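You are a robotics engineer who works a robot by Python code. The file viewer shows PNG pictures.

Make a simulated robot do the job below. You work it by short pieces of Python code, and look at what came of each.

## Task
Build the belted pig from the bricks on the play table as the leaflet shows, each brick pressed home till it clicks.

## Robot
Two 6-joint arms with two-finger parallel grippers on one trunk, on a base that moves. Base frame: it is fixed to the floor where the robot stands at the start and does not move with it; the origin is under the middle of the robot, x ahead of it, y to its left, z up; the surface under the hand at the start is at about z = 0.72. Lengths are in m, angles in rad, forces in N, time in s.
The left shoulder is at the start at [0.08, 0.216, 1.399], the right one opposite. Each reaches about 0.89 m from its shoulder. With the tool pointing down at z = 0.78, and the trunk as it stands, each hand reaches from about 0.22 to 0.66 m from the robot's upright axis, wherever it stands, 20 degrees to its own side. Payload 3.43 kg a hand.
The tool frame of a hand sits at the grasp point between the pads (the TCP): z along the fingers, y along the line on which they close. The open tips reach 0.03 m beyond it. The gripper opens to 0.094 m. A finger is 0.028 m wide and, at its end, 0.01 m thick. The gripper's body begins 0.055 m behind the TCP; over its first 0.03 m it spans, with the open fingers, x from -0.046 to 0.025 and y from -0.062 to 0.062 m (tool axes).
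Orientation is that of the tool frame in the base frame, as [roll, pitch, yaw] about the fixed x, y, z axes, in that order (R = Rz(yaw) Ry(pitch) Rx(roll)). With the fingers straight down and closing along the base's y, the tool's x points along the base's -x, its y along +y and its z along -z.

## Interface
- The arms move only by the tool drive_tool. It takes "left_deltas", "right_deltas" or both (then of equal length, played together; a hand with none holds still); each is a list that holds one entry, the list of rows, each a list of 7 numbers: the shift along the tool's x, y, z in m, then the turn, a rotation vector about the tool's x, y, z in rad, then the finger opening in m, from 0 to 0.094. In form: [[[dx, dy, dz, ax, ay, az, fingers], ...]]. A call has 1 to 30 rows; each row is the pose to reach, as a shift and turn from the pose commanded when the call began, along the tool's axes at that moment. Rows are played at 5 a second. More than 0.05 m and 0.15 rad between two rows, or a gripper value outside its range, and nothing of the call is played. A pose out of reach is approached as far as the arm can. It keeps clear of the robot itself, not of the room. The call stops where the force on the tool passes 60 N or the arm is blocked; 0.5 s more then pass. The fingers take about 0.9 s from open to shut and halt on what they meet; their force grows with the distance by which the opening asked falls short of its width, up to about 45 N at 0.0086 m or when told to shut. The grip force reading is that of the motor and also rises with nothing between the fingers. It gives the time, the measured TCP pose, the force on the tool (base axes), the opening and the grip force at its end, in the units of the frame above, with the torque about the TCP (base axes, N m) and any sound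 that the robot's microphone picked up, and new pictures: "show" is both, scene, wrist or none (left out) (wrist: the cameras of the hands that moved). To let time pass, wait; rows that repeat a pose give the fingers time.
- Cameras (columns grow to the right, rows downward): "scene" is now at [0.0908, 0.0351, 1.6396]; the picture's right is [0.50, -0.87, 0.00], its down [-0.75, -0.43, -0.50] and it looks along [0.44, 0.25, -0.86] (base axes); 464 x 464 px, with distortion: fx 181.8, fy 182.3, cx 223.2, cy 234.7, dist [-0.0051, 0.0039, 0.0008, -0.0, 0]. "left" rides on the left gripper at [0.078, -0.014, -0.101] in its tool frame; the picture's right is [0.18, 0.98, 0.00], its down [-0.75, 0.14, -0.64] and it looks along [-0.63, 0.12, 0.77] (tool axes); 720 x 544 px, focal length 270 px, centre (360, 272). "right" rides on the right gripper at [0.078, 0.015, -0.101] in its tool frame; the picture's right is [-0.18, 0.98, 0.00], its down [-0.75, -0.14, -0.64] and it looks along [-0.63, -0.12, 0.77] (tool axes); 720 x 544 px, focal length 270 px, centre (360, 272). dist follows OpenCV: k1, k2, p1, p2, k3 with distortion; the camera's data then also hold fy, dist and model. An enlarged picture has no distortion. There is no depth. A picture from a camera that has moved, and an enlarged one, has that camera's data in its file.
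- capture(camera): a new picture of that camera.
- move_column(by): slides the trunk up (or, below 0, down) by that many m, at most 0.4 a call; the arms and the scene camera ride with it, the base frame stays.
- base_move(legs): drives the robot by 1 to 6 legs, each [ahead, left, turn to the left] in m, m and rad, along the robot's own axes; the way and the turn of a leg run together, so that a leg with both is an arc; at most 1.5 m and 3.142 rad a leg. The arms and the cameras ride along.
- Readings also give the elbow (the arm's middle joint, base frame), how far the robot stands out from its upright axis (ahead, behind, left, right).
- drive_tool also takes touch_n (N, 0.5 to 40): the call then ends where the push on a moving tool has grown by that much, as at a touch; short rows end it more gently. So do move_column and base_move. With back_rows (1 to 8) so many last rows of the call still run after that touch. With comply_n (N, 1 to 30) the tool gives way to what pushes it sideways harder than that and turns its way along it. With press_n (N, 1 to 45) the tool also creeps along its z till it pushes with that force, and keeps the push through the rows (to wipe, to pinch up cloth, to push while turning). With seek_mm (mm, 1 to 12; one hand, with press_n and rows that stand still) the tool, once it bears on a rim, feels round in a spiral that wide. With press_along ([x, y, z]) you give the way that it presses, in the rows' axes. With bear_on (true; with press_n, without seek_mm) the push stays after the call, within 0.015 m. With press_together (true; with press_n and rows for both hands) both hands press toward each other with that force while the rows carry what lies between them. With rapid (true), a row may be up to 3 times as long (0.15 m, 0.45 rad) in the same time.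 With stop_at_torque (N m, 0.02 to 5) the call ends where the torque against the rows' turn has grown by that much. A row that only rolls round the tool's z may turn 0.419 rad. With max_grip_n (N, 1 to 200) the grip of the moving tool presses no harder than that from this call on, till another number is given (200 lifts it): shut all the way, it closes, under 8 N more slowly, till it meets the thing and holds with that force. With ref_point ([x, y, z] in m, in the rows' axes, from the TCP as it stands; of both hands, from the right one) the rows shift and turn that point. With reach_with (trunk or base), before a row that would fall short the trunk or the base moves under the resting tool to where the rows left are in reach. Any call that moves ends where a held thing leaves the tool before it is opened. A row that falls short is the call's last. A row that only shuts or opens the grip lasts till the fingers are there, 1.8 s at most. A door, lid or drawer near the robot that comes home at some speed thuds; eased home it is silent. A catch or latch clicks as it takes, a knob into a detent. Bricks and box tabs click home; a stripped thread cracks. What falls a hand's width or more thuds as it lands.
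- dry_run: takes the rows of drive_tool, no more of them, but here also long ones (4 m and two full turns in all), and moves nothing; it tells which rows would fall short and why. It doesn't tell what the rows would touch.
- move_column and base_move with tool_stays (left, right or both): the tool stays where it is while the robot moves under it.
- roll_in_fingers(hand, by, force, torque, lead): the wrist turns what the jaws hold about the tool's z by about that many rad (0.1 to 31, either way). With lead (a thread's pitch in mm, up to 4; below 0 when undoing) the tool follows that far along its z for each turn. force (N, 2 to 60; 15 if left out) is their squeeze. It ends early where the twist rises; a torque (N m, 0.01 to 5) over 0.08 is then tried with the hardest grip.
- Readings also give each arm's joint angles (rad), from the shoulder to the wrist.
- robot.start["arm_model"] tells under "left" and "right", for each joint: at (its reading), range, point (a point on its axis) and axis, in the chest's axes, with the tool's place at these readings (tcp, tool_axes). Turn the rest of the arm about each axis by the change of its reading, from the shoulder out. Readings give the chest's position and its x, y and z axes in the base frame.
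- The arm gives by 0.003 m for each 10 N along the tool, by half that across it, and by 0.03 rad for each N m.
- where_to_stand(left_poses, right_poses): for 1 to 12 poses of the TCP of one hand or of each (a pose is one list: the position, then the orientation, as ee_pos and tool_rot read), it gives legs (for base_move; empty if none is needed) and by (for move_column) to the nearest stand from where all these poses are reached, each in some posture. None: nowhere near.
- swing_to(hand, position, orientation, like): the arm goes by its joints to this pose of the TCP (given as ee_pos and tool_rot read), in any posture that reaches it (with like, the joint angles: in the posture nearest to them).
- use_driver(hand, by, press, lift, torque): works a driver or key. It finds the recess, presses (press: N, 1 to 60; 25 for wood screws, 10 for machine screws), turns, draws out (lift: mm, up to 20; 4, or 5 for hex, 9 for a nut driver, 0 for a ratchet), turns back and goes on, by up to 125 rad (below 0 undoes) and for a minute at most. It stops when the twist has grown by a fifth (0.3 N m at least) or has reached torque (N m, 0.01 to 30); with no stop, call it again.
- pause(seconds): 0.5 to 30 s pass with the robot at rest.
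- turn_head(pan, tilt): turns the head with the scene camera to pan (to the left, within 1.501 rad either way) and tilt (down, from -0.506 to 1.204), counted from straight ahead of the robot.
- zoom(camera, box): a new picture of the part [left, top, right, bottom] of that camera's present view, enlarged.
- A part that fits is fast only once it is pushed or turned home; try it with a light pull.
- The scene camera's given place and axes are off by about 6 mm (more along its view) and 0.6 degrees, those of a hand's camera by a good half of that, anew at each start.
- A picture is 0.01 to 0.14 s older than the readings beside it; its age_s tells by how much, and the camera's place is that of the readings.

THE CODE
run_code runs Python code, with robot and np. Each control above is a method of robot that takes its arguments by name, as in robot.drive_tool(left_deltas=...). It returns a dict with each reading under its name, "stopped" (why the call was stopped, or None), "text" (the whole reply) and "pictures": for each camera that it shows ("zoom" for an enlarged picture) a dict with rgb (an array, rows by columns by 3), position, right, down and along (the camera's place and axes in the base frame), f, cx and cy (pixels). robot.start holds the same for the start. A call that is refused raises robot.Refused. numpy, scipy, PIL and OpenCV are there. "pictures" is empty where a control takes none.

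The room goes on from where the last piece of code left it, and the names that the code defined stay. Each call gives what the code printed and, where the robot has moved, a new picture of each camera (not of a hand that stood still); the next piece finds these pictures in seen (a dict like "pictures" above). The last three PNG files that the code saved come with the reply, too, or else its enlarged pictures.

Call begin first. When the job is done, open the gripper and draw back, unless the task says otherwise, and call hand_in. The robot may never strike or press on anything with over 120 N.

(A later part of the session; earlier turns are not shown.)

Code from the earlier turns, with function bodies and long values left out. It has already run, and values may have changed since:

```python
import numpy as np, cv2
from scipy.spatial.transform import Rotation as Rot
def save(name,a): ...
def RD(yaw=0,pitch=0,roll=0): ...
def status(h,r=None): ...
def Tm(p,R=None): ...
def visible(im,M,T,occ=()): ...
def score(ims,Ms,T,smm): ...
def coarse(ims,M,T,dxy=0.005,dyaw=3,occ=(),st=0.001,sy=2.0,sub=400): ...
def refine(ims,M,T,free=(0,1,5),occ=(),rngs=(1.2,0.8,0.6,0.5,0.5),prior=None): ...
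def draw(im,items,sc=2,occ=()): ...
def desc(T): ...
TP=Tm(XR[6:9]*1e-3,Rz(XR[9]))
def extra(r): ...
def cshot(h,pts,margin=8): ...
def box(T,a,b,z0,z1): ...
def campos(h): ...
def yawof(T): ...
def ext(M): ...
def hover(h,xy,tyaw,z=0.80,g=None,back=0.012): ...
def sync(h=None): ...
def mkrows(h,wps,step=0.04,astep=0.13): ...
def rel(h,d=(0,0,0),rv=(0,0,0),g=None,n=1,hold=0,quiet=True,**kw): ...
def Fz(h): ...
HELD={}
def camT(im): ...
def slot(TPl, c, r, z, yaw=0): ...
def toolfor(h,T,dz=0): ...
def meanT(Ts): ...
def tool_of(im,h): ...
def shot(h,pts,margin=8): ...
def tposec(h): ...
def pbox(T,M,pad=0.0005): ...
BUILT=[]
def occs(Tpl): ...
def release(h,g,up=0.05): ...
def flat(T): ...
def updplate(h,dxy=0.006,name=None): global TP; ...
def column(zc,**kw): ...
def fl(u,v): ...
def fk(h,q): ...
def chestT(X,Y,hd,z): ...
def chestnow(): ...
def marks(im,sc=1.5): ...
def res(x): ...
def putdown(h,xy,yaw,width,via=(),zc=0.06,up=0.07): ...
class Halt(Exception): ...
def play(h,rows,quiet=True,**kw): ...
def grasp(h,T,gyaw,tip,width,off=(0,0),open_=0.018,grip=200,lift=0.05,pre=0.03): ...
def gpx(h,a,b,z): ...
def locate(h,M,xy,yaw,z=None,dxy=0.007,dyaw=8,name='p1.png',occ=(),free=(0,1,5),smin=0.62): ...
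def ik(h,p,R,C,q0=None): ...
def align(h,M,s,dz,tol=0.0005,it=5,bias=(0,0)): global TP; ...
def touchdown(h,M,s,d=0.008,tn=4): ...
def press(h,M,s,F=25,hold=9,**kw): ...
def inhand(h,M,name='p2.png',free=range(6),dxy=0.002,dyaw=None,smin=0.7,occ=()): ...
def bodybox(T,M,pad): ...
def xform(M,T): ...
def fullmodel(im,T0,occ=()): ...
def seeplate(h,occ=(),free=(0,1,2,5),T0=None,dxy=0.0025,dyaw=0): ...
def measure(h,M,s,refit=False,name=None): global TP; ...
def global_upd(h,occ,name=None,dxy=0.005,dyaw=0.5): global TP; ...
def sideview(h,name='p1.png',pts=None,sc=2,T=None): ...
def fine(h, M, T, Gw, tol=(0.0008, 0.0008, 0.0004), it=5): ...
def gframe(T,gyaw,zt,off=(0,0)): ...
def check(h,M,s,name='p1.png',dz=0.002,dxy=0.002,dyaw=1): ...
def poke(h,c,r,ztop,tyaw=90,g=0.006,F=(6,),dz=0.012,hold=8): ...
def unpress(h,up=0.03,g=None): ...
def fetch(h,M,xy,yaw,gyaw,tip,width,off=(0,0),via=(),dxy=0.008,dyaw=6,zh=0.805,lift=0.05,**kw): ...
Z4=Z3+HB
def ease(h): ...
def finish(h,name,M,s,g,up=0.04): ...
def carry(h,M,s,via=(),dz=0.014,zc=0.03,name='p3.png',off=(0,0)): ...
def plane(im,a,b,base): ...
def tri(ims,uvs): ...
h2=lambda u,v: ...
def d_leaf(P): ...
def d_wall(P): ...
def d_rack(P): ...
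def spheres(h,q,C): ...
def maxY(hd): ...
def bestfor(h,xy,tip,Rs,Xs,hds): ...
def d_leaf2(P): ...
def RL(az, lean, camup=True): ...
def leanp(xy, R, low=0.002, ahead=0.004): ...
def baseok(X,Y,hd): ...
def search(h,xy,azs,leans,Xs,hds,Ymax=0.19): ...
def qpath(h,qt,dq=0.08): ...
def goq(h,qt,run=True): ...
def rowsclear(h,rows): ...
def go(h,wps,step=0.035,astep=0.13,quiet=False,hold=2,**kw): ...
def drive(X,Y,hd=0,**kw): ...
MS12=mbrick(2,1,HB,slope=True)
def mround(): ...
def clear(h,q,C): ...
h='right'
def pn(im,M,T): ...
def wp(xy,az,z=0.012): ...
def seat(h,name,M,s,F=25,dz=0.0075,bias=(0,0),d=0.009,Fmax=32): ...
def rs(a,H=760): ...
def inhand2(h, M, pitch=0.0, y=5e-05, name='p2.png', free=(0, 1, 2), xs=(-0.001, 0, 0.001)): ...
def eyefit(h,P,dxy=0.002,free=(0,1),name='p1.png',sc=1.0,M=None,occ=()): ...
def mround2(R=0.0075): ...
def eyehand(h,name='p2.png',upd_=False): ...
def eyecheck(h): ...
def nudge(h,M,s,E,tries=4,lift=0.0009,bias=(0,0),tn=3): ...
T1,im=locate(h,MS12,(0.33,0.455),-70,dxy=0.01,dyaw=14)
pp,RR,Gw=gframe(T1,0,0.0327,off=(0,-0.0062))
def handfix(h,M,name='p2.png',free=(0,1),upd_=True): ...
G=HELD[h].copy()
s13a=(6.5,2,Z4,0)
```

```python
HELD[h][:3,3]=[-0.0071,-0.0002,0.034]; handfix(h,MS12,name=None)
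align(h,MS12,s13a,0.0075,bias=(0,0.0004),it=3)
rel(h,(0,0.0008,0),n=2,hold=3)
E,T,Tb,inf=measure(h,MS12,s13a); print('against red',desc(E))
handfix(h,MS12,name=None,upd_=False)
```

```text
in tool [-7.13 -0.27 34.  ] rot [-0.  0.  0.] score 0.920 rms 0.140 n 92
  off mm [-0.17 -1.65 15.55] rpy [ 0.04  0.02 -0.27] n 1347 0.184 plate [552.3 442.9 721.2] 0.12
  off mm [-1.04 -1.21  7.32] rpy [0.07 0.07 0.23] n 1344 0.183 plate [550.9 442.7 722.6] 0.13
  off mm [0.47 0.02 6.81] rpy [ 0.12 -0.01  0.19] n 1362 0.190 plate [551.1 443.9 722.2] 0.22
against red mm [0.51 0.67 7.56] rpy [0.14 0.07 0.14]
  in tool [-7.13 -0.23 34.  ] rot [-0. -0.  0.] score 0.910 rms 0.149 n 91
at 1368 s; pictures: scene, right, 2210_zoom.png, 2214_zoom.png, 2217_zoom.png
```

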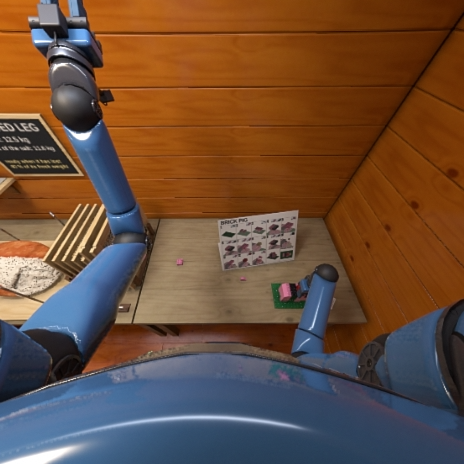

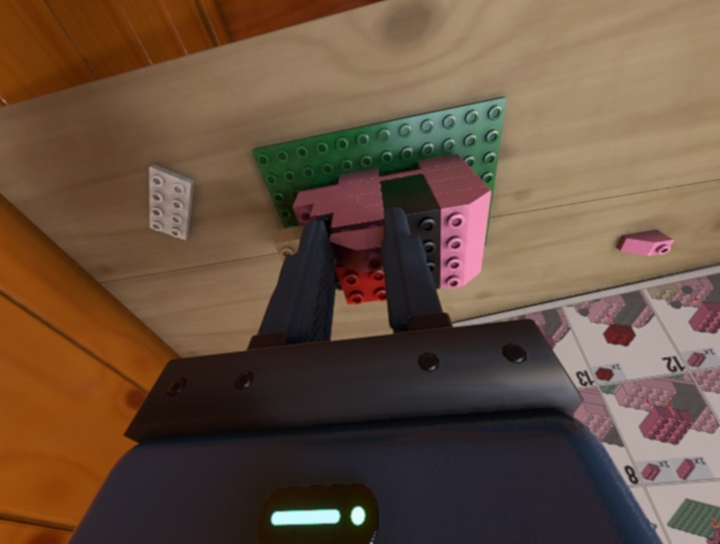

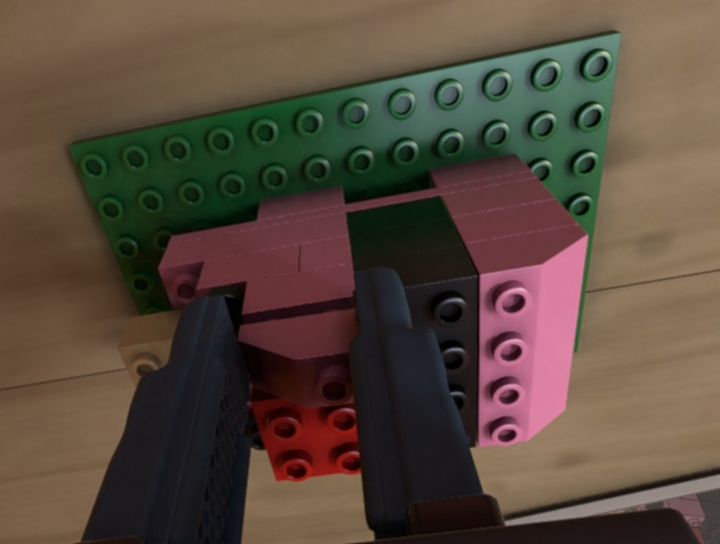

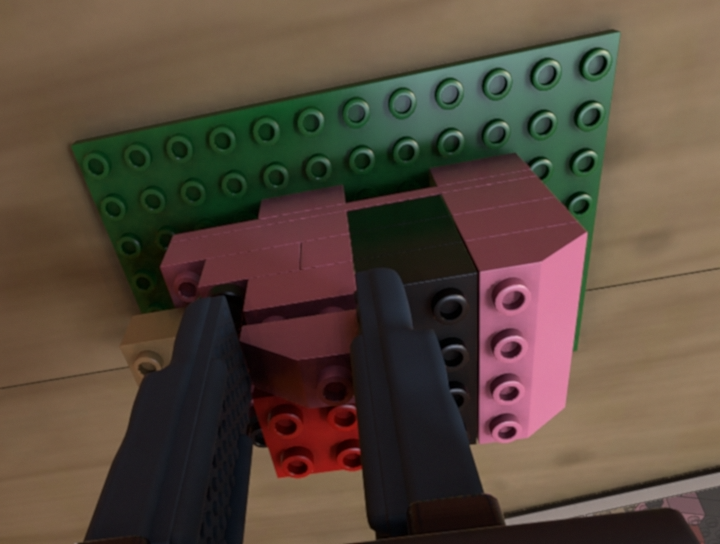

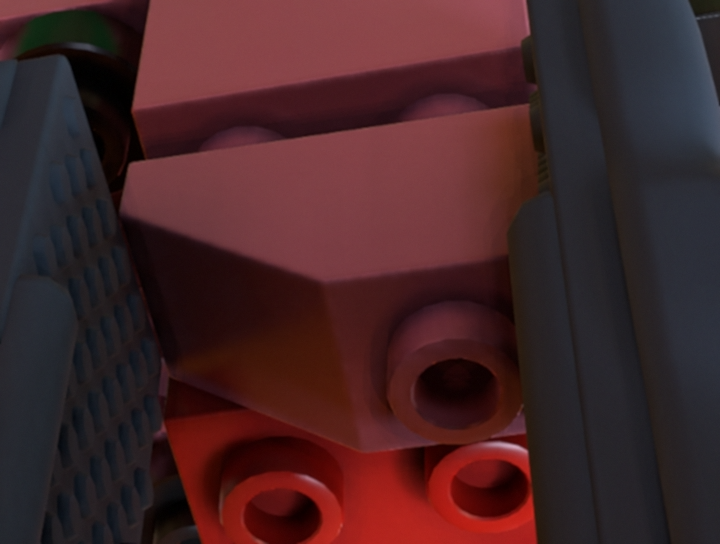

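```python
HELD[h][:3,3]=[-0.0068,-0.00018,0.0335]
rel(h,(-0.0005,-0.0002,-0.001),n=2,hold=3)
E,T,Tb,inf=measure(h,MS12,s13a); print(desc(E))
if np.abs(E[:2,3]).max()>0.00045: align(h,MS12,s13a,0.0064,tol=0.00045,it=4)
E=touchdown(h,MS12,s13a,d=0.0065,tn=3)
handfix(h,MS12,upd_=False)
```

```text
mm [-0.59  0.39  6.73] rpy [0.09 0.04 0.15]
  off mm [-0.59  0.42  6.66] rpy [0.09 0.04 0.15] n 1362 0.185 plate [551.2 444.3 722.8] 0.16
  off mm [-0.07 -0.39  6.74] rpy [0.1  0.03 0.15] n 1365 0.186 plate [550.9 443.1 722.5] 0.21
right p=[0.5673 0.4137 0.8492] yaw/pitch/roll=0.38,0.00,0.03 F=[-0.0975 -0.2012  0.6   ] gap=0.0302 grip=25.7 q=[0.485, -0.072, 0.0, 1.751, 0.002, -1.679, -0.487] stopped in row 8 (right hand): the force on the tool changed by as much as was asked; the commanded pose now lies on the row's line, as far along as the tool got
touch mm [0.68 0.05 3.66] rpy [0.07 0.03 0.08]
  in tool [-6.81 -0.15 33.5 ] rot [-0.  0.  0.] score 0.921 rms 0.164 n 95
at 1372 s; pictures: scene, right, p2.png
```

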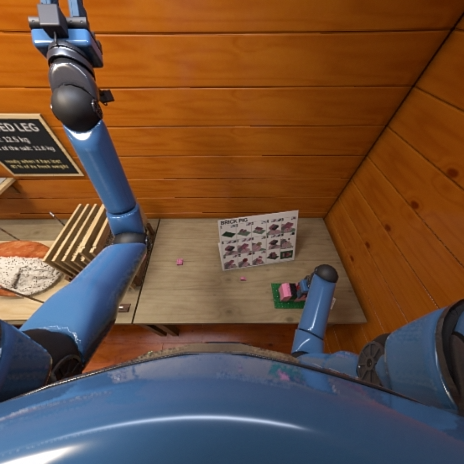

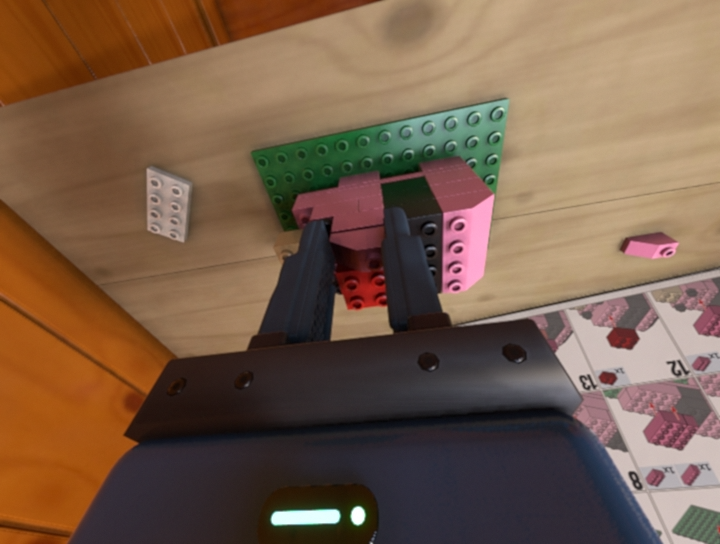

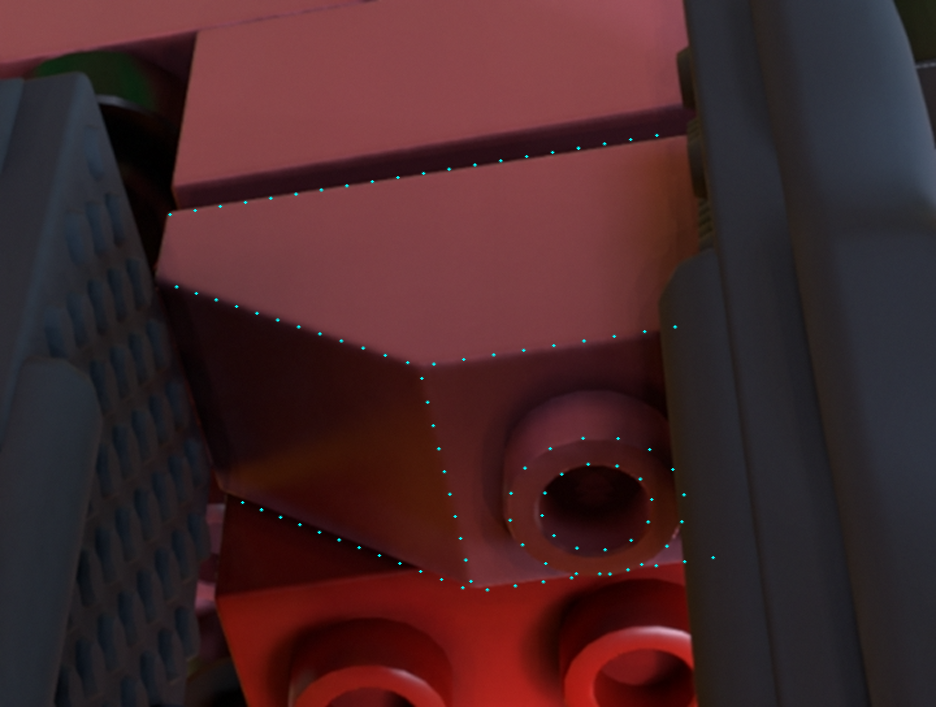

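```python
r=rel(h,hold=12,press_n=11,quiet=False)
handfix(h,MS12,upd_=False)
E,T,Tb,inf=measure(h,MS12,s13a); print(desc(E))
```

```text
right p=[0.5677 0.4137 0.8446] yaw/pitch/roll=0.38,0.17,0.03 F=[ 0.555  -1.2133 11.9   ] gap=0.0306 grip=26.9 q=[0.487, -0.07, 0.0, 1.737, 0.002, -1.663, -0.487] heard: click
  in tool [-7.13  0.01 33.5 ] rot [-0. -0.  0.] score 0.787 rms 0.113 n 96
mm [0.58 0.06 0.12] rpy [0.26 0.04 0.11]
at 1375 s; pictures: scene, right, p2.png
```

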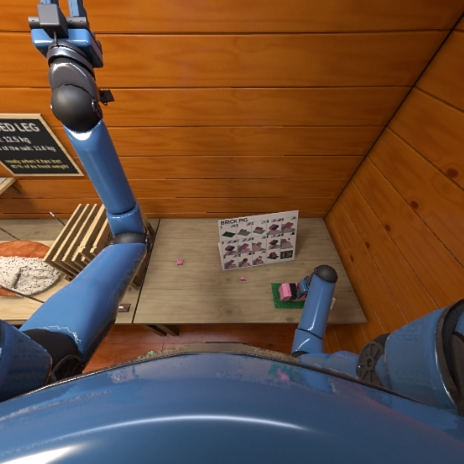

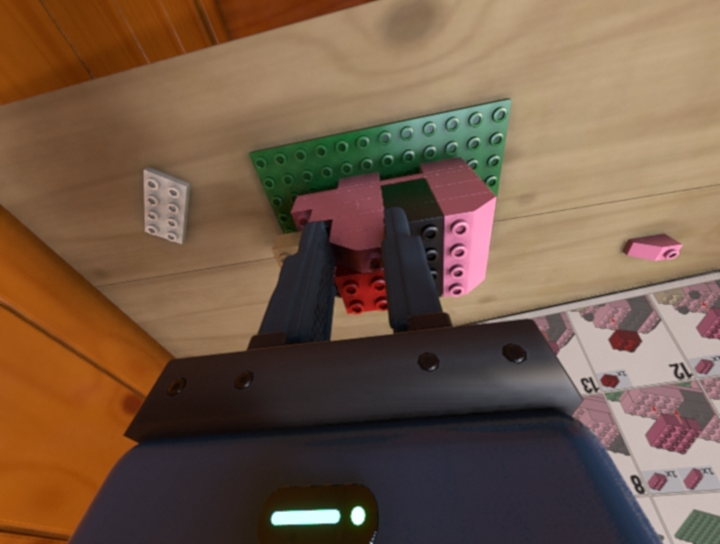

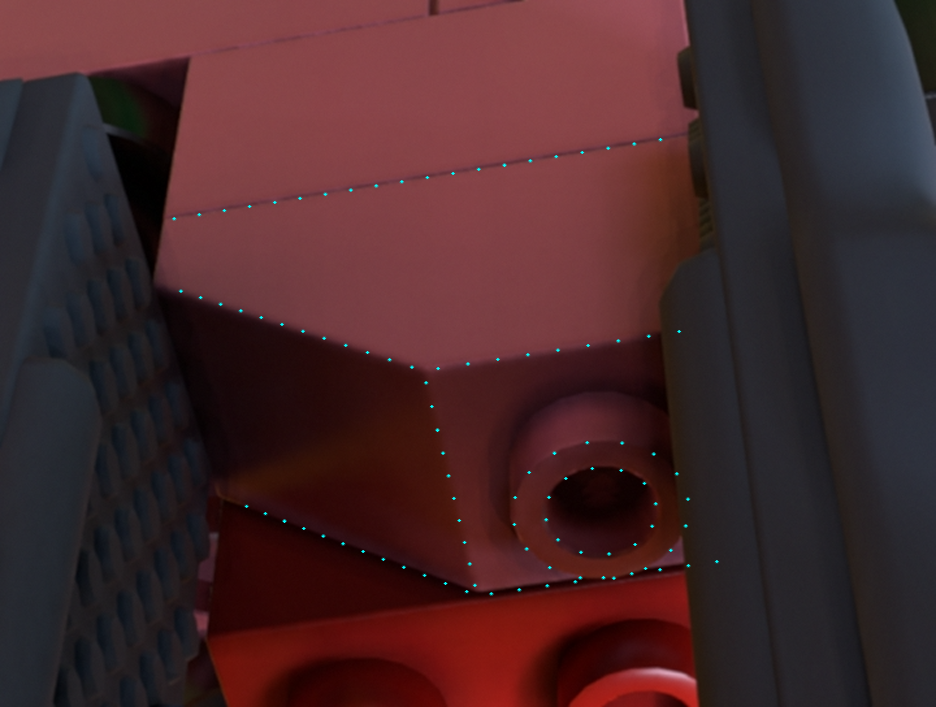

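```python
rel(h,hold=3,press_n=5,quiet=False)
rel(h,g=0.036,hold=3,quiet=False)
rel(h,(0,-0.001,0.008),n=4,quiet=False); rel(h,(0,-0.002,0.035),n=3,hold=1,quiet=False)
BUILT.append(('13a',MS12,s13a))
rel(h,g=0.07,hold=3)
global_upd(h,[],dxy=0.004)
check(h,MS12,s13a,name='p3.png',dxy=0.001,dyaw=0)
go(h,[((0.50,0.42,0.895),RD(0),0.06),((0.38,0.48,0.88),RD(0)),((0.305,0.535,0.80),RD(0))])
T2,im=locate(h,MS12,(0.305,0.53),0,dxy=0.008,dyaw=8)
```

```text
right p=[0.5677 0.4138 0.8446] yaw/pitch/roll=0.38,0.17,0.03 F=[-0.5669 -1.0671  5.8   ] gap=0.0306 grip=27.1 q=[0.485, -0.072, 0.0, 1.74, 0.002, -1.663, -0.487] 
right p=[0.5677 0.414  0.8446] yaw/pitch/roll=0.32,0.06,-0.03 F=[-0.7804  0.0304  0.    ] gap=0.0368 grip=0.1 q=[0.483, -0.072, 0.0, 1.74, 0.0, -1.667, -0.485] 
right p=[0.5676 0.4131 0.8511] yaw/pitch/roll=0.32,0.06,-0.03 F=[-0.5182 -0.1464  0.    ] gap=0.0368 grip=0.0 q=[0.489, -0.073, 0.0, 1.763, 0.0, -1.688, -0.489] 
right p=[0.5676 0.4109 0.8872] yaw/pitch/roll=0.32,0.06,-0.03 F=[ 0.8841 -0.3292  0.1   ] gap=0.0368 grip=0.0 q=[0.487, -0.072, 0.0, 1.874, 0.0, -1.799, -0.489] 
plate mm [550.22 445.17 721.91] rpy [0.   0.   0.25] 1749 0.187 0.87
CHECK mm [ 0.22 -0.08  0.58] rpy [-0.62  0.05  0.36] score 0.81 n 140 | plate mm [550.23 445.17 721.94] rpy [0.   0.   0.25]
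right p=[0.306  0.5337 0.7964] yaw/pitch/roll=-0.14,0.06,0.03 F=[-0.2316 -0.6829 -0.4   ] gap=0.0596 grip=0.2 q=[-0.25, 0.223, 0.0, 1.236, 0.002, -1.457, 0.257] 
located mm [305.8  529.08 723.01] rpy [0.   0.   1.85] score 0.82/0.90 n 137 rms 0.122
at 1384 s; pictures: scene, right, p3.png, p1.png
```

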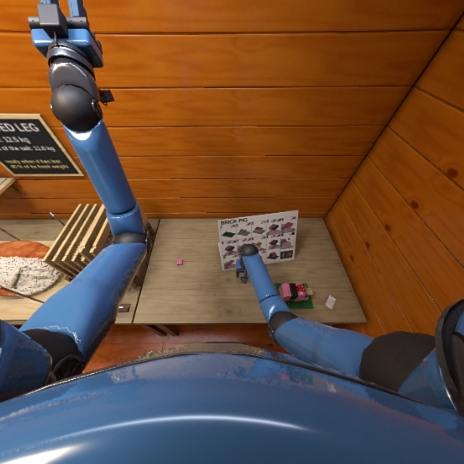

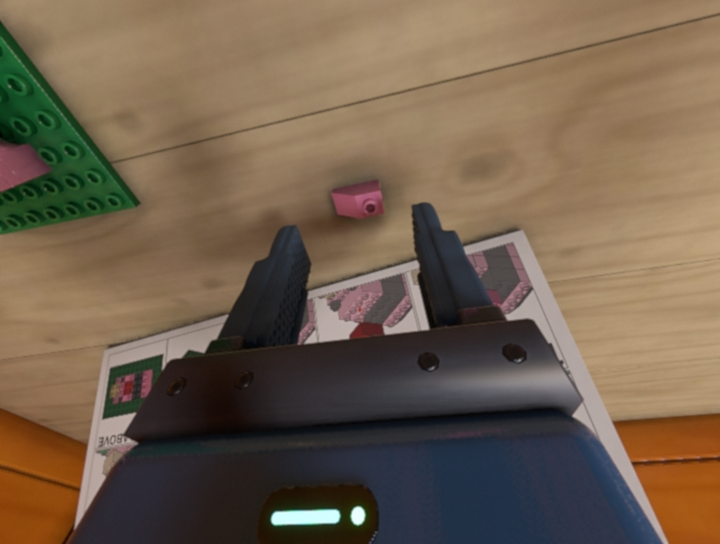

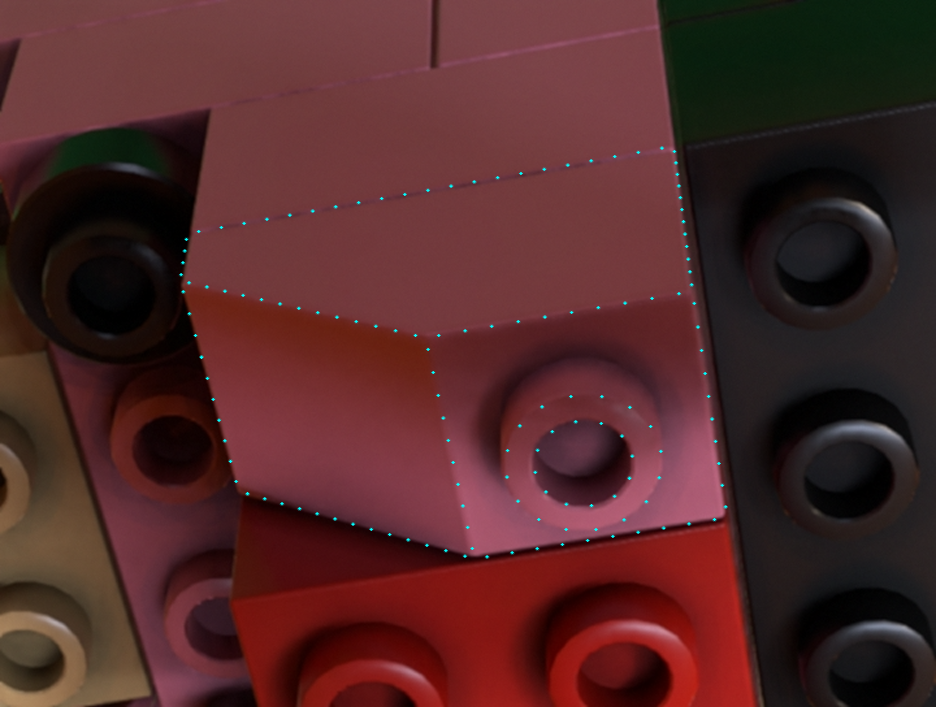

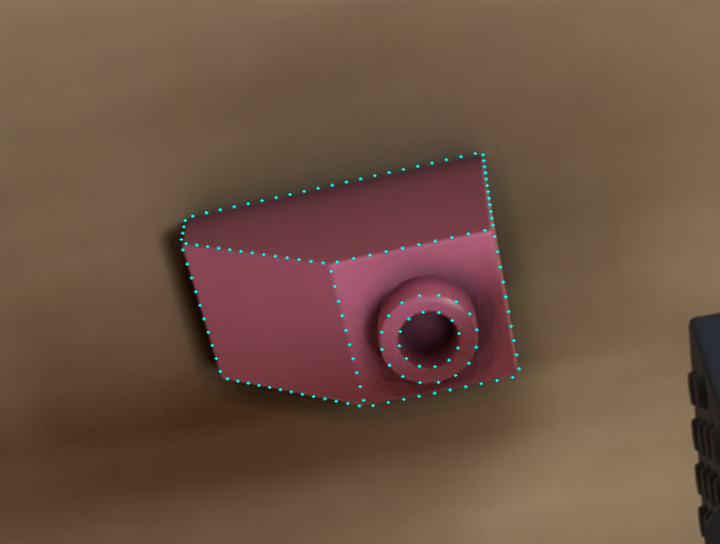

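```python
pp,RR,Gw=gframe(T2,0,0.0324,off=(0,0.0065))
go(h,[(pp+[0,0,0.028],RR,0.046)],quiet=True)
r=go(h,[(pp+[0,0,0.0005],RR,0.046)],step=0.004,touch_n=4)
G=fine(h,MS12,T2,Gw)
print(status(h)); z0=tposec(h)[0][2]
r=rel(h,g=0.0,hold=6,max_grip_n=28,quiet=False)
G=HELD[h].copy(); G[:3,:3]=np.round(G[:3,:3]); G[1,3]=0; G[2,3]+=0.0003+tposec(h)[0][2]-z0; HELD[h]=G
handfix(h,MS12,name=None)
rel(h,(0,0,0.012),n=4,hold=3,quiet=False)
handfix(h,MS12); handfix(h,MS12,name=None,free=range(6),upd_=False); handfix(h,MS12,name=None,free=(0,1,3,4,5),upd_=False)
```

```text
right p=[0.3054 0.5359 0.7546] yaw/pitch/roll=1.87,0.06,0.15 F=[0.3963 0.3049 0.4   ] gap=0.0466 grip=0.2 q=[-0.251, 0.276, 0.0, 1.023, 0.002, -1.297, 0.223] 
located mm [305.61 529.2  723.35] rpy [0.   0.   1.82] score 0.80/0.81 n 137 rms 0.116
   part in tool [ 6.68 -1.05 31.78] to go [ 1.05 -0.17  0.63]
located mm [306.03 528.65 722.15] rpy [0.   0.   1.71] score 0.74/0.80 n 132 rms 0.110
   part in tool [ 5.78 -0.56 32.96] to go [ 0.48  0.62 -0.54]
located mm [306.31 528.4  722.97] rpy [0.   0.   1.78] score 0.76/0.82 n 134 rms 0.105
   part in tool [ 7.13 -0.52 32.76] to go [ 0.48 -0.62 -0.36]
right p=[0.3053 0.5356 0.7551] yaw/pitch/roll=1.87,0.06,0.15 F=[0.1279 0.9816 0.3   ] gap=0.0466 grip=0.0 q=[-0.25, 0.276, 0.0, 1.025, 0.002, -1.3, 0.222]
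right p=[0.3049 0.5352 0.7563] yaw/pitch/roll=1.87,-0.06,0.15 F=[ 0.061  -0.0793  1.2   ] gap=0.0305 grip=24.3 q=[-0.251, 0.276, 0.0, 1.028, 0.002, -1.304, 0.223] 
  in tool [ 6.48  0.05 33.62] rot [-0.  0. -0.] score 0.740 rms 0.108 n 94
right p=[0.3047 0.5375 0.7695] yaw/pitch/roll=1.75,-0.23,0.21 F=[ 0.4817 -0.1341  3.1   ] gap=0.0081 grip=29.6 q=[-0.25, 0.264, 0.0, 1.086, 0.003, -1.353, 0.222] 
  in tool [ 6.01 -1.03 33.61] rot [ 0.  0. -0.] score 0.367 rms 0.175 n 16
  in tool [20.55  3.78 15.11] rot [-9.55 12.41  2.96] score 0.383 rms 0.109 n 42
  in tool [ 6.62 -1.5  33.62] rot [-3.29  3.42  1.07] score 0.415 rms 0.137 n 20
at 1393 s; pictures: scene, right, p2.png
```

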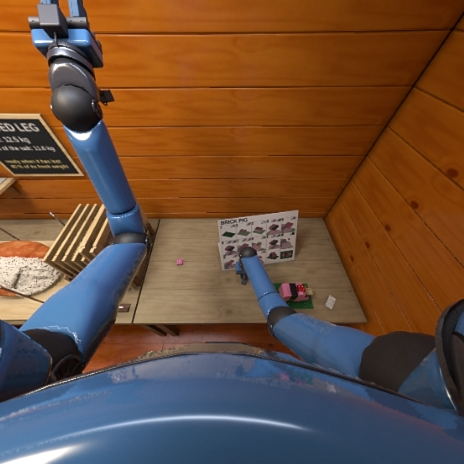

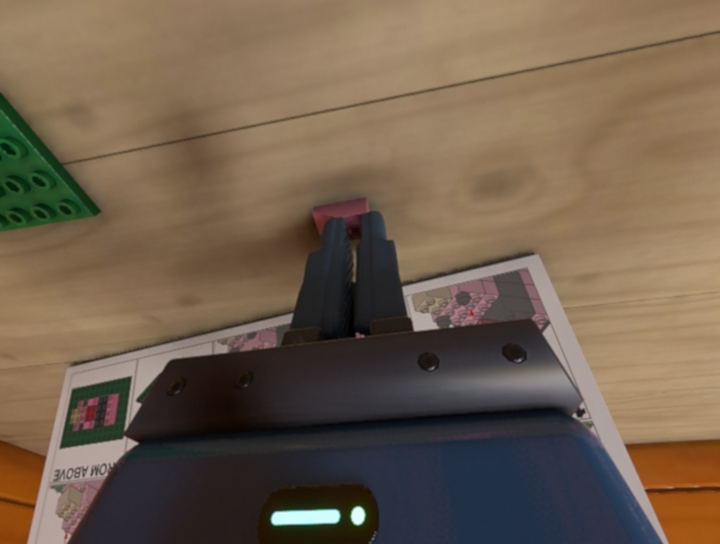

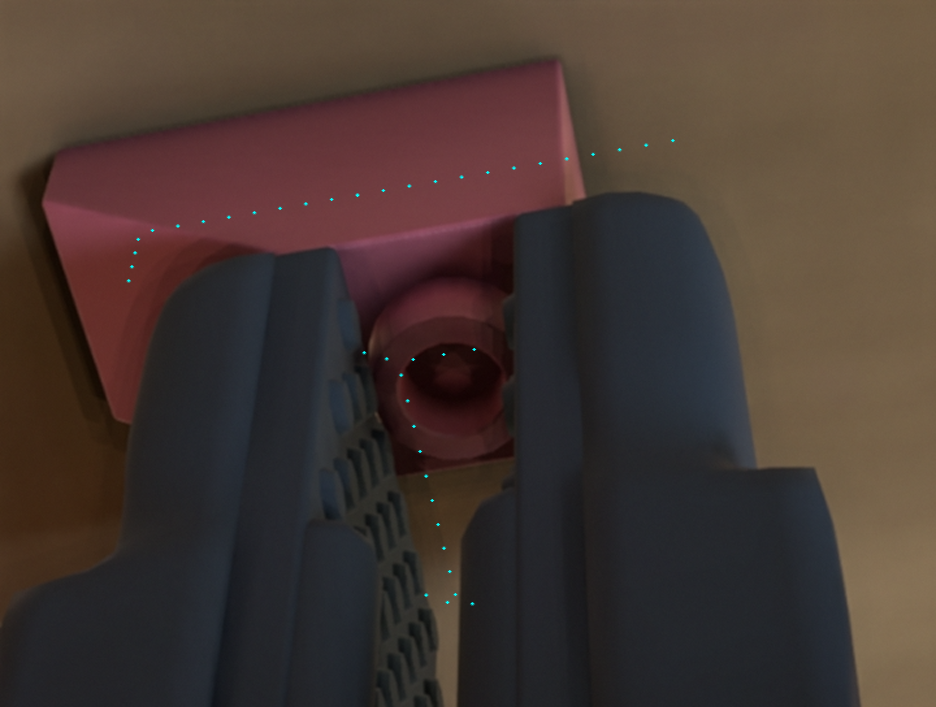

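```python
rel(h,g=0.05,hold=4,quiet=False)
rel(h,(0,0,0.02),n=3,hold=2)
T2,im=locate(h,MS12,(0.312,0.529),2,dxy=0.006,dyaw=6)
```

```text
right p=[0.3057 0.5378 0.7691] yaw/pitch/roll=1.75,-0.23,0.21 F=[ 0.5367 -1.3535  0.8   ] gap=0.05 grip=0.0 q=[-0.25, 0.265, 0.0, 1.082, 0.003, -1.349, 0.222] 
located mm [316.11 532.24 721.02] rpy [0.   0.   1.98] score 0.34/0.34 n 49 rms 0.136
Traceback (most recent call last):
  File "code202", line 3, in <module>
    T2,im=locate(h,MS12,(0.312,0.529),2,dxy=0.006,dyaw=6)
          ~~~~~~^^^^^^^^^^^^^^^^^^^^^^^^^^^^^^^^^^^^^^^^^
  File "code49", line 13, in locate
    if s2<smin or (z is None and abs(T[2,3]-ZT)>0.003): raise Halt('poor fit')
                                                        ^^^^^^^^^^^^^^^^^^^^^^
Halt: poor fit
at 1396 s; pictures: scene, right, p1.png
```

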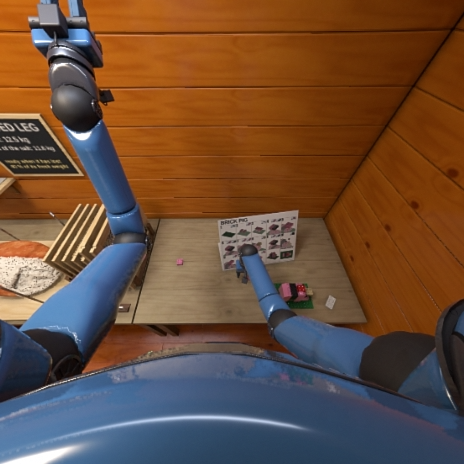

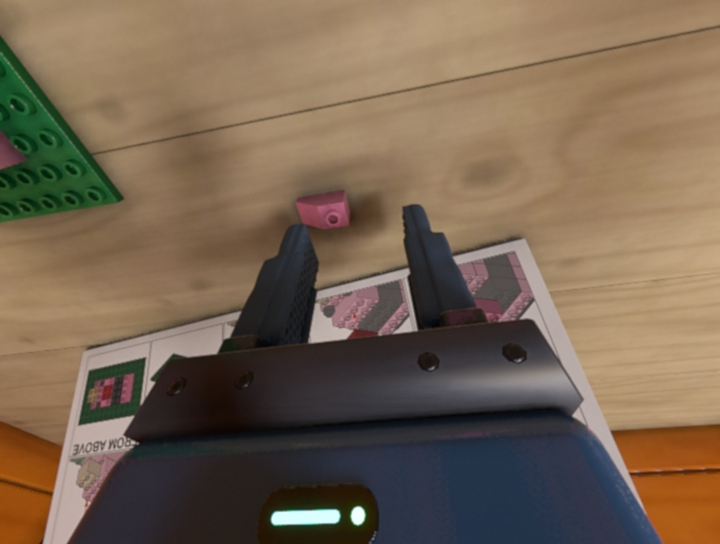

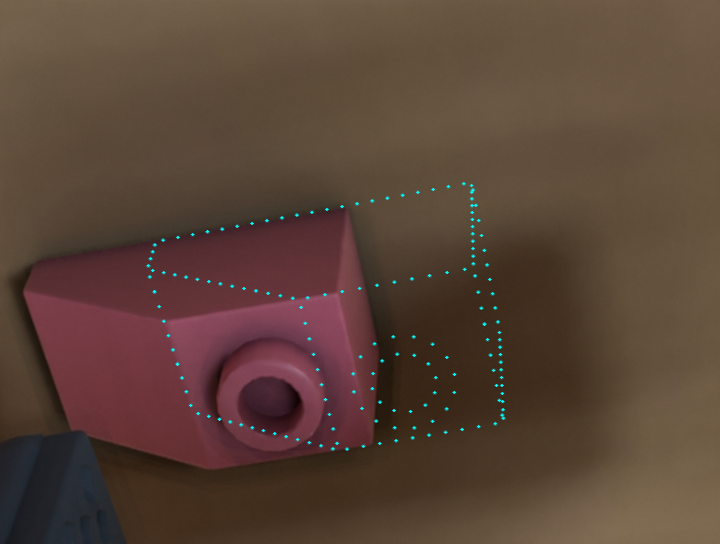

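```python
go(h,[((0.327,0.537,0.79),RD(2),0.05)],quiet=True)
T2,im=locate(h,MS12,(0.328,0.532),2,dxy=0.005,dyaw=6)
pp,RR,Gw=gframe(T2,0,0.0311,off=(0,0.0060))
r=go(h,[(pp+[0,0,0.001],RR,0.046)],step=0.004,touch_n=4)
G=fine(h,MS12,T2,Gw,tol=(0.0008,0.0008,0.0004))
print(status(h)); z0=tposec(h)[0][2]
r=rel(h,g=0.0,hold=6,max_grip_n=24,quiet=False)
G=HELD[h].copy(); G[:3,:3]=np.round(G[:3,:3]); G[1,3]=0; G[2,3]+=0.0003+tposec(h)[0][2]-z0; HELD[h]=G
handfix(h,MS12); handfix(h,MS12,name=None,free=range(6),upd_=False)
```

```text
located mm [328.76 531.11 723.03] rpy [0.   0.   1.64] score 0.81/0.90 n 137 rms 0.101
right p=[0.3286 0.5377 0.7525] yaw/pitch/roll=2.04,-0.06,-0.26 F=[ 0.1341  0.4817 -0.6   ] gap=0.0461 grip=0.0 q=[-0.199, 0.264, 0.0, 1.035, -0.003, -1.299, 0.171] 
located mm [328.45 531.65 722.54] rpy [0.   0.   1.37] score 0.78/0.80 n 134 rms 0.088
   part in tool [ 5.85  1.2  30.8 ] to go [-1.04  0.11  0.3 ]
located mm [328.78 530.18 723.4 ] rpy [0.   0.   1.29] score 0.79/0.80 n 138 rms 0.099
   part in tool [ 5.23  1.1  31.44] to go [-0.95  0.74 -0.35]
located mm [328.53 531.74 722.48] rpy [0.   0.   1.33] score 0.80/0.81 n 138 rms 0.100
   part in tool [ 5.54  0.07 30.67] to go [0.07 0.47 0.42]
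located mm [328.16 530.61 722.37] rpy [0.   0.   1.33] score 0.73/0.81 n 134 rms 0.103
   part in tool [ 5.68  0.08 31.32] to go [ 0.05  0.3  -0.22]
right p=[0.3272 0.5362 0.7536] yaw/pitch/roll=2.04,-0.06,-0.26 F=[0.2133 0.5427 0.5   ] gap=0.0461 grip=0.1 q=[-0.202, 0.262, 0.0, 1.038, -0.003, -1.3, 0.173]
right p=[0.3281 0.5378 0.7543] yaw/pitch/roll=1.47,-0.06,-0.21 F=[0.2987 0.1037 1.5   ] gap=0.0313 grip=21.5 q=[-0.201, 0.265, 0.0, 1.037, -0.003, -1.302, 0.18] 
  in tool [ 5.48 -0.15 33.03] rot [ 0. -0.  0.] score 0.752 rms 0.132 n 94
  in tool [ 5.81 -0.45 32.76] rot [ 1.1   0.87 -0.44] score 0.782 rms 0.095 n 95
at 1405 s; pictures: scene, right, p1.png, p2.png
```

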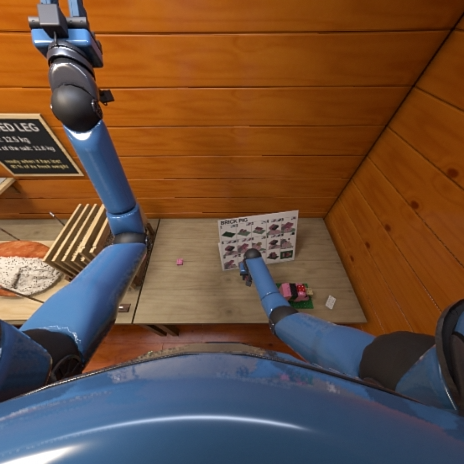

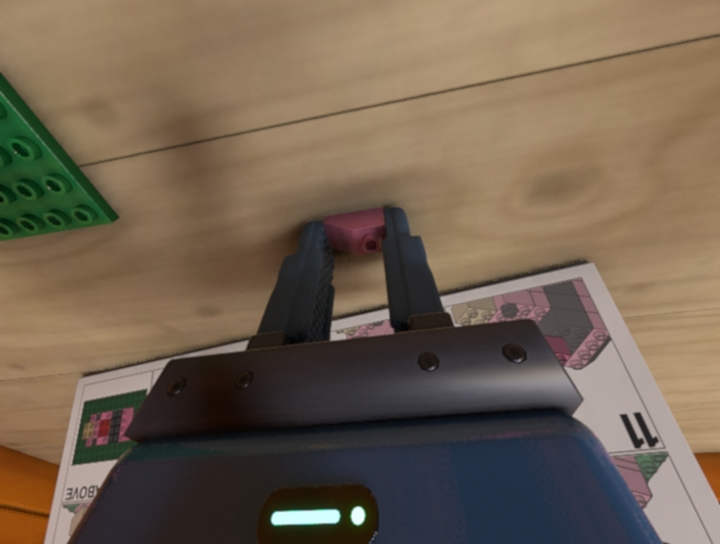

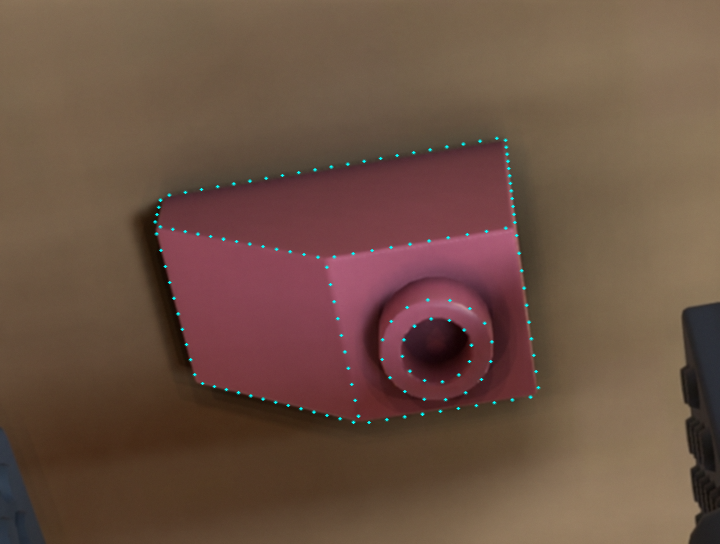

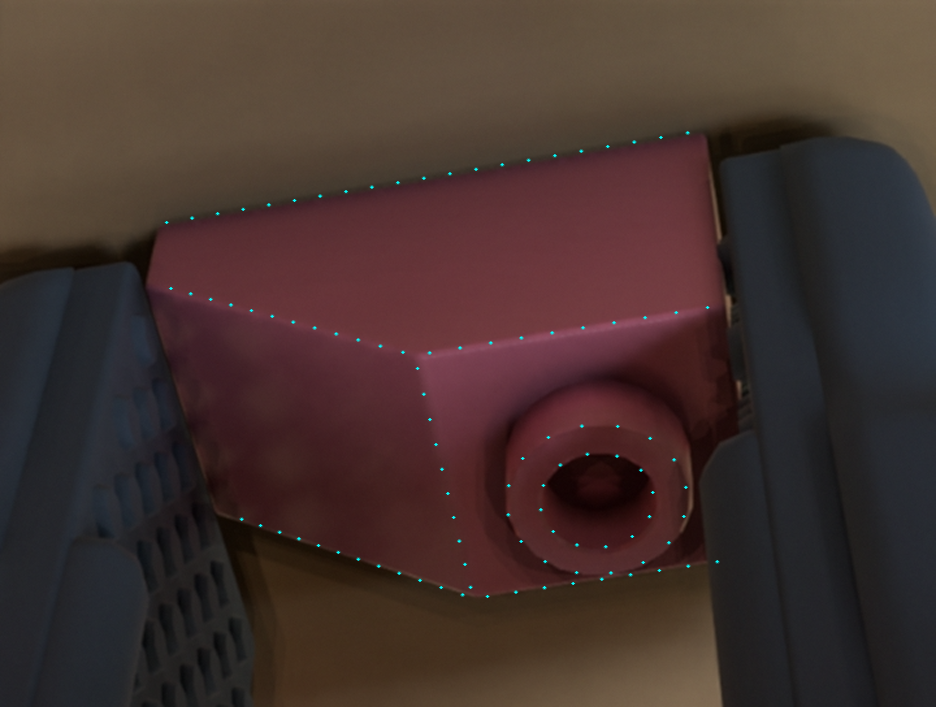

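```python
HELD[h][:3,3]=[0.00575,-0.00012,0.0325]
rel(h,(0,0,0.004),n=4,hold=4,quiet=False)
handfix(h,MS12,name=None)
rel(h,hold=10,quiet=False)
handfix(h,MS12); handfix(h,MS12,name=None,free=range(6),upd_=False)
```

```text
right p=[0.3267 0.5378 0.758 ] yaw/pitch/roll=1.47,-0.06,-0.21 F=[0.3353 0.3842 0.1   ] gap=0.0313 grip=21.9 q=[-0.202, 0.262, 0.0, 1.052, -0.003, -1.314, 0.183] 
  in tool [ 5.73 -0.02 32.5 ] rot [ 0. -0.  0.] score 0.782 rms 0.137 n 99
right p=[0.3267 0.5378 0.758 ] yaw/pitch/roll=1.47,-0.06,-0.21 F=[-0.5854  0.4328  0.6   ] gap=0.0313 grip=21.0 q=[-0.202, 0.262, 0.0, 1.052, -0.003, -1.314, 0.183] 
  in tool [ 5.73 -0.   32.5 ] rot [0. 0. 0.] score 0.790 rms 0.142 n 99
  in tool [ 5.1  -0.5  33.67] rot [ 1.06  0.38 -0.2 ] score 0.806 rms 0.098 n 97
at 1409 s; pictures: scene, right, p2.png
```

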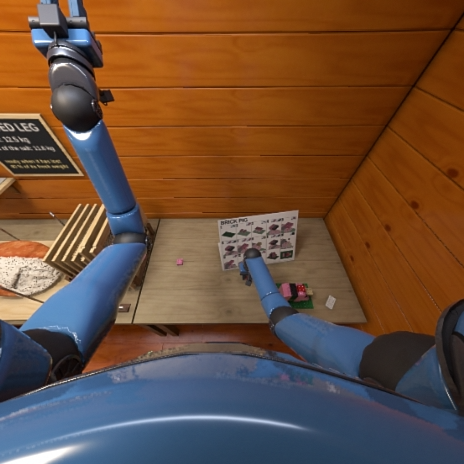

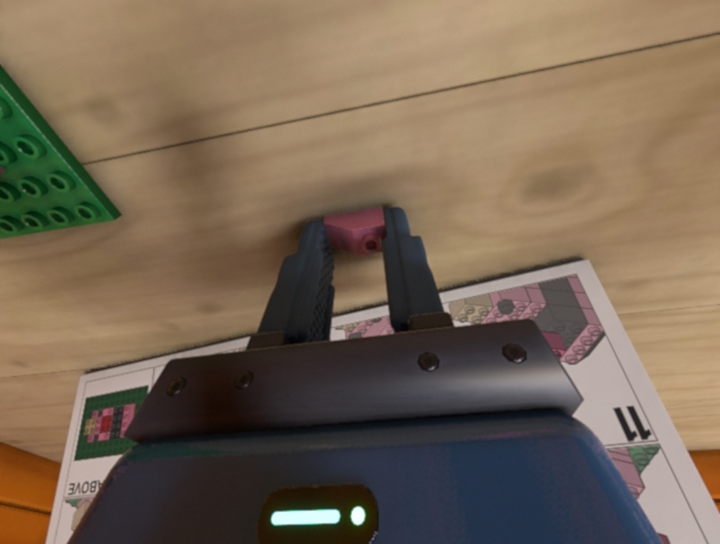

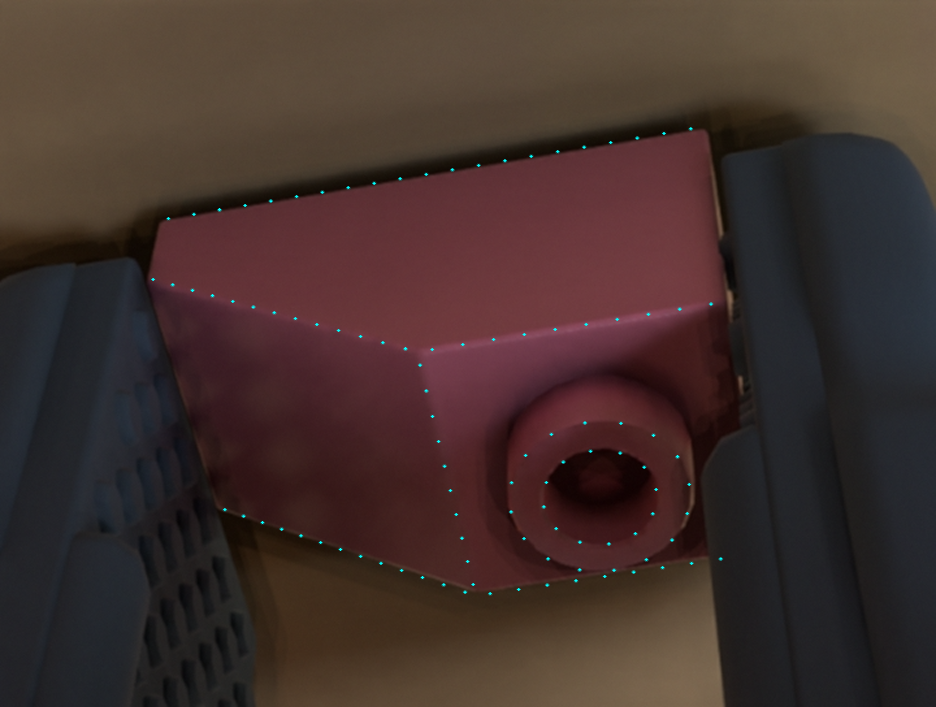

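```python
s13b=(6.5,5,Z4,0)
go(h,[((0.33,0.53,0.86),RD(0))],step=0.02,quiet=True)
handfix(h,MS12,name=None)
carry(h,MS12,s13b,via=[((0.42,0.51,0.89),RD(0)),((0.52,0.49,0.895),RD(0))],dz=0.016,off=(0,0.003))
handfix(h,MS12,upd_=False)
align(h,MS12,s13b,0.0075,bias=(0,0.0001),it=4)
```

```text
in tool [ 5.76  0.04 32.5 ] rot [ 0. -0.  0.] score 0.891 rms 0.173 n 100
plate mm [551.07 442.38 722.96] rpy [0.   0.   0.21] 1795 0.198 0.86
right p=[0.5677 0.4764 0.8591] yaw/pitch/roll=-0.02,0.00,0.26 F=[-0.5    -0.0061  0.2   ] gap=0.0313 grip=21.7 q=[0.412, 0.087, 0.0, 1.609, 0.003, -1.696, -0.408] 
  in tool [ 5.72  0.04 32.5 ] rot [ 0. -0.  0.] score 0.896 rms 0.170 n 97
  off mm [ 0.43  1.9  15.67] rpy [-0.06  0.14 -0.19] n 1805 0.191 plate [551.7 444.4 722.9] 0.24
  off mm [-0.12  0.35  8.36] rpy [0.01 0.2  0.03] n 1755 0.188 plate [552.4 445.2 722.7] 0.19
at 1416 s; pictures: scene, right, p3.png, p2.png
```

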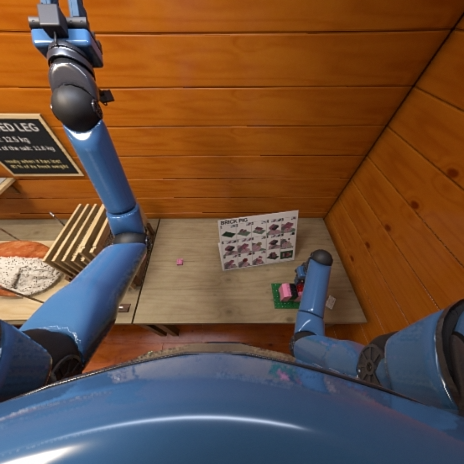

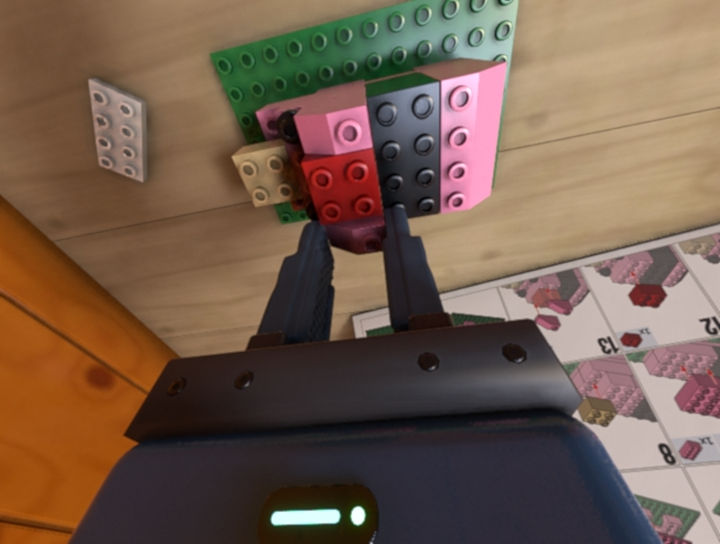

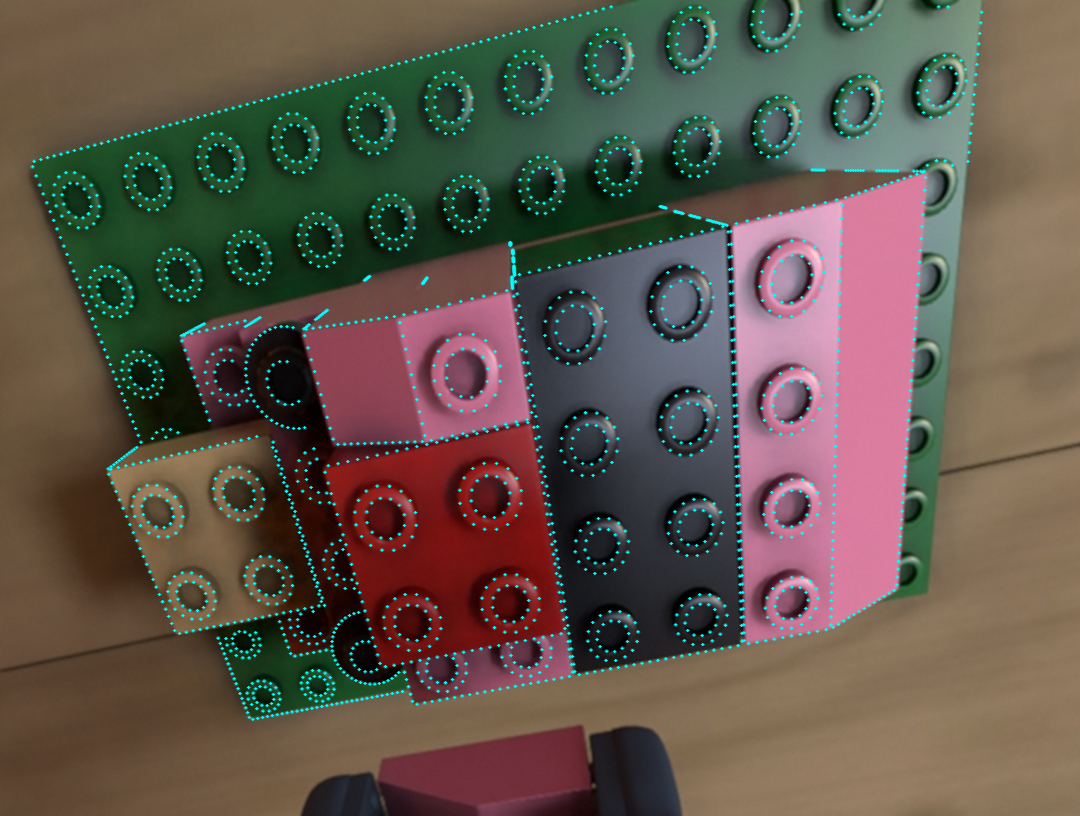

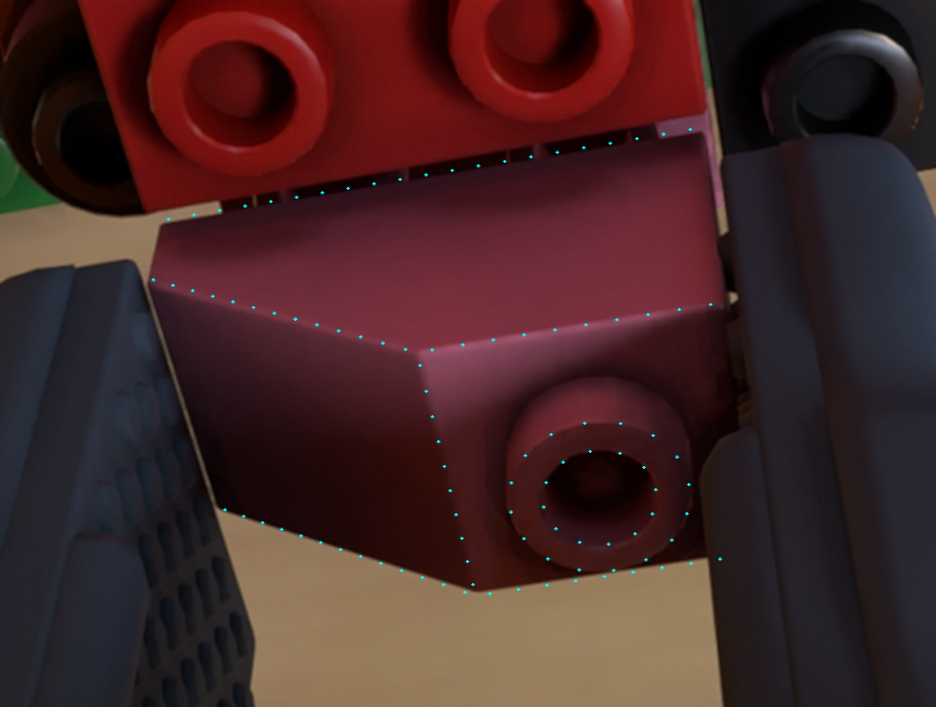

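```python
for i in range(2):
    rel(h,(0,-0.0009,-0.0004),n=2,hold=3)
    E,T,Tb,inf=measure(h,MS12,s13b); print('against red',desc(E),desc(T))
sideview(h,'p1.png',pts=box(slot(TP,*s13b),.02,.014,0,0.03),sc=1.3)
```

```text
against red mm [-0.25  0.29  7.12] rpy [0.01 0.24 0.23] mm [551.43 443.8  720.63] rpy [ 0.    0.   -0.09]
against red mm [-0.47  0.25  7.13] rpy [-0.01  0.18  0.49] mm [551.42 441.9  722.61] rpy [ 0.    0.   -0.35]
at 1418 s; pictures: scene, p1.png
```

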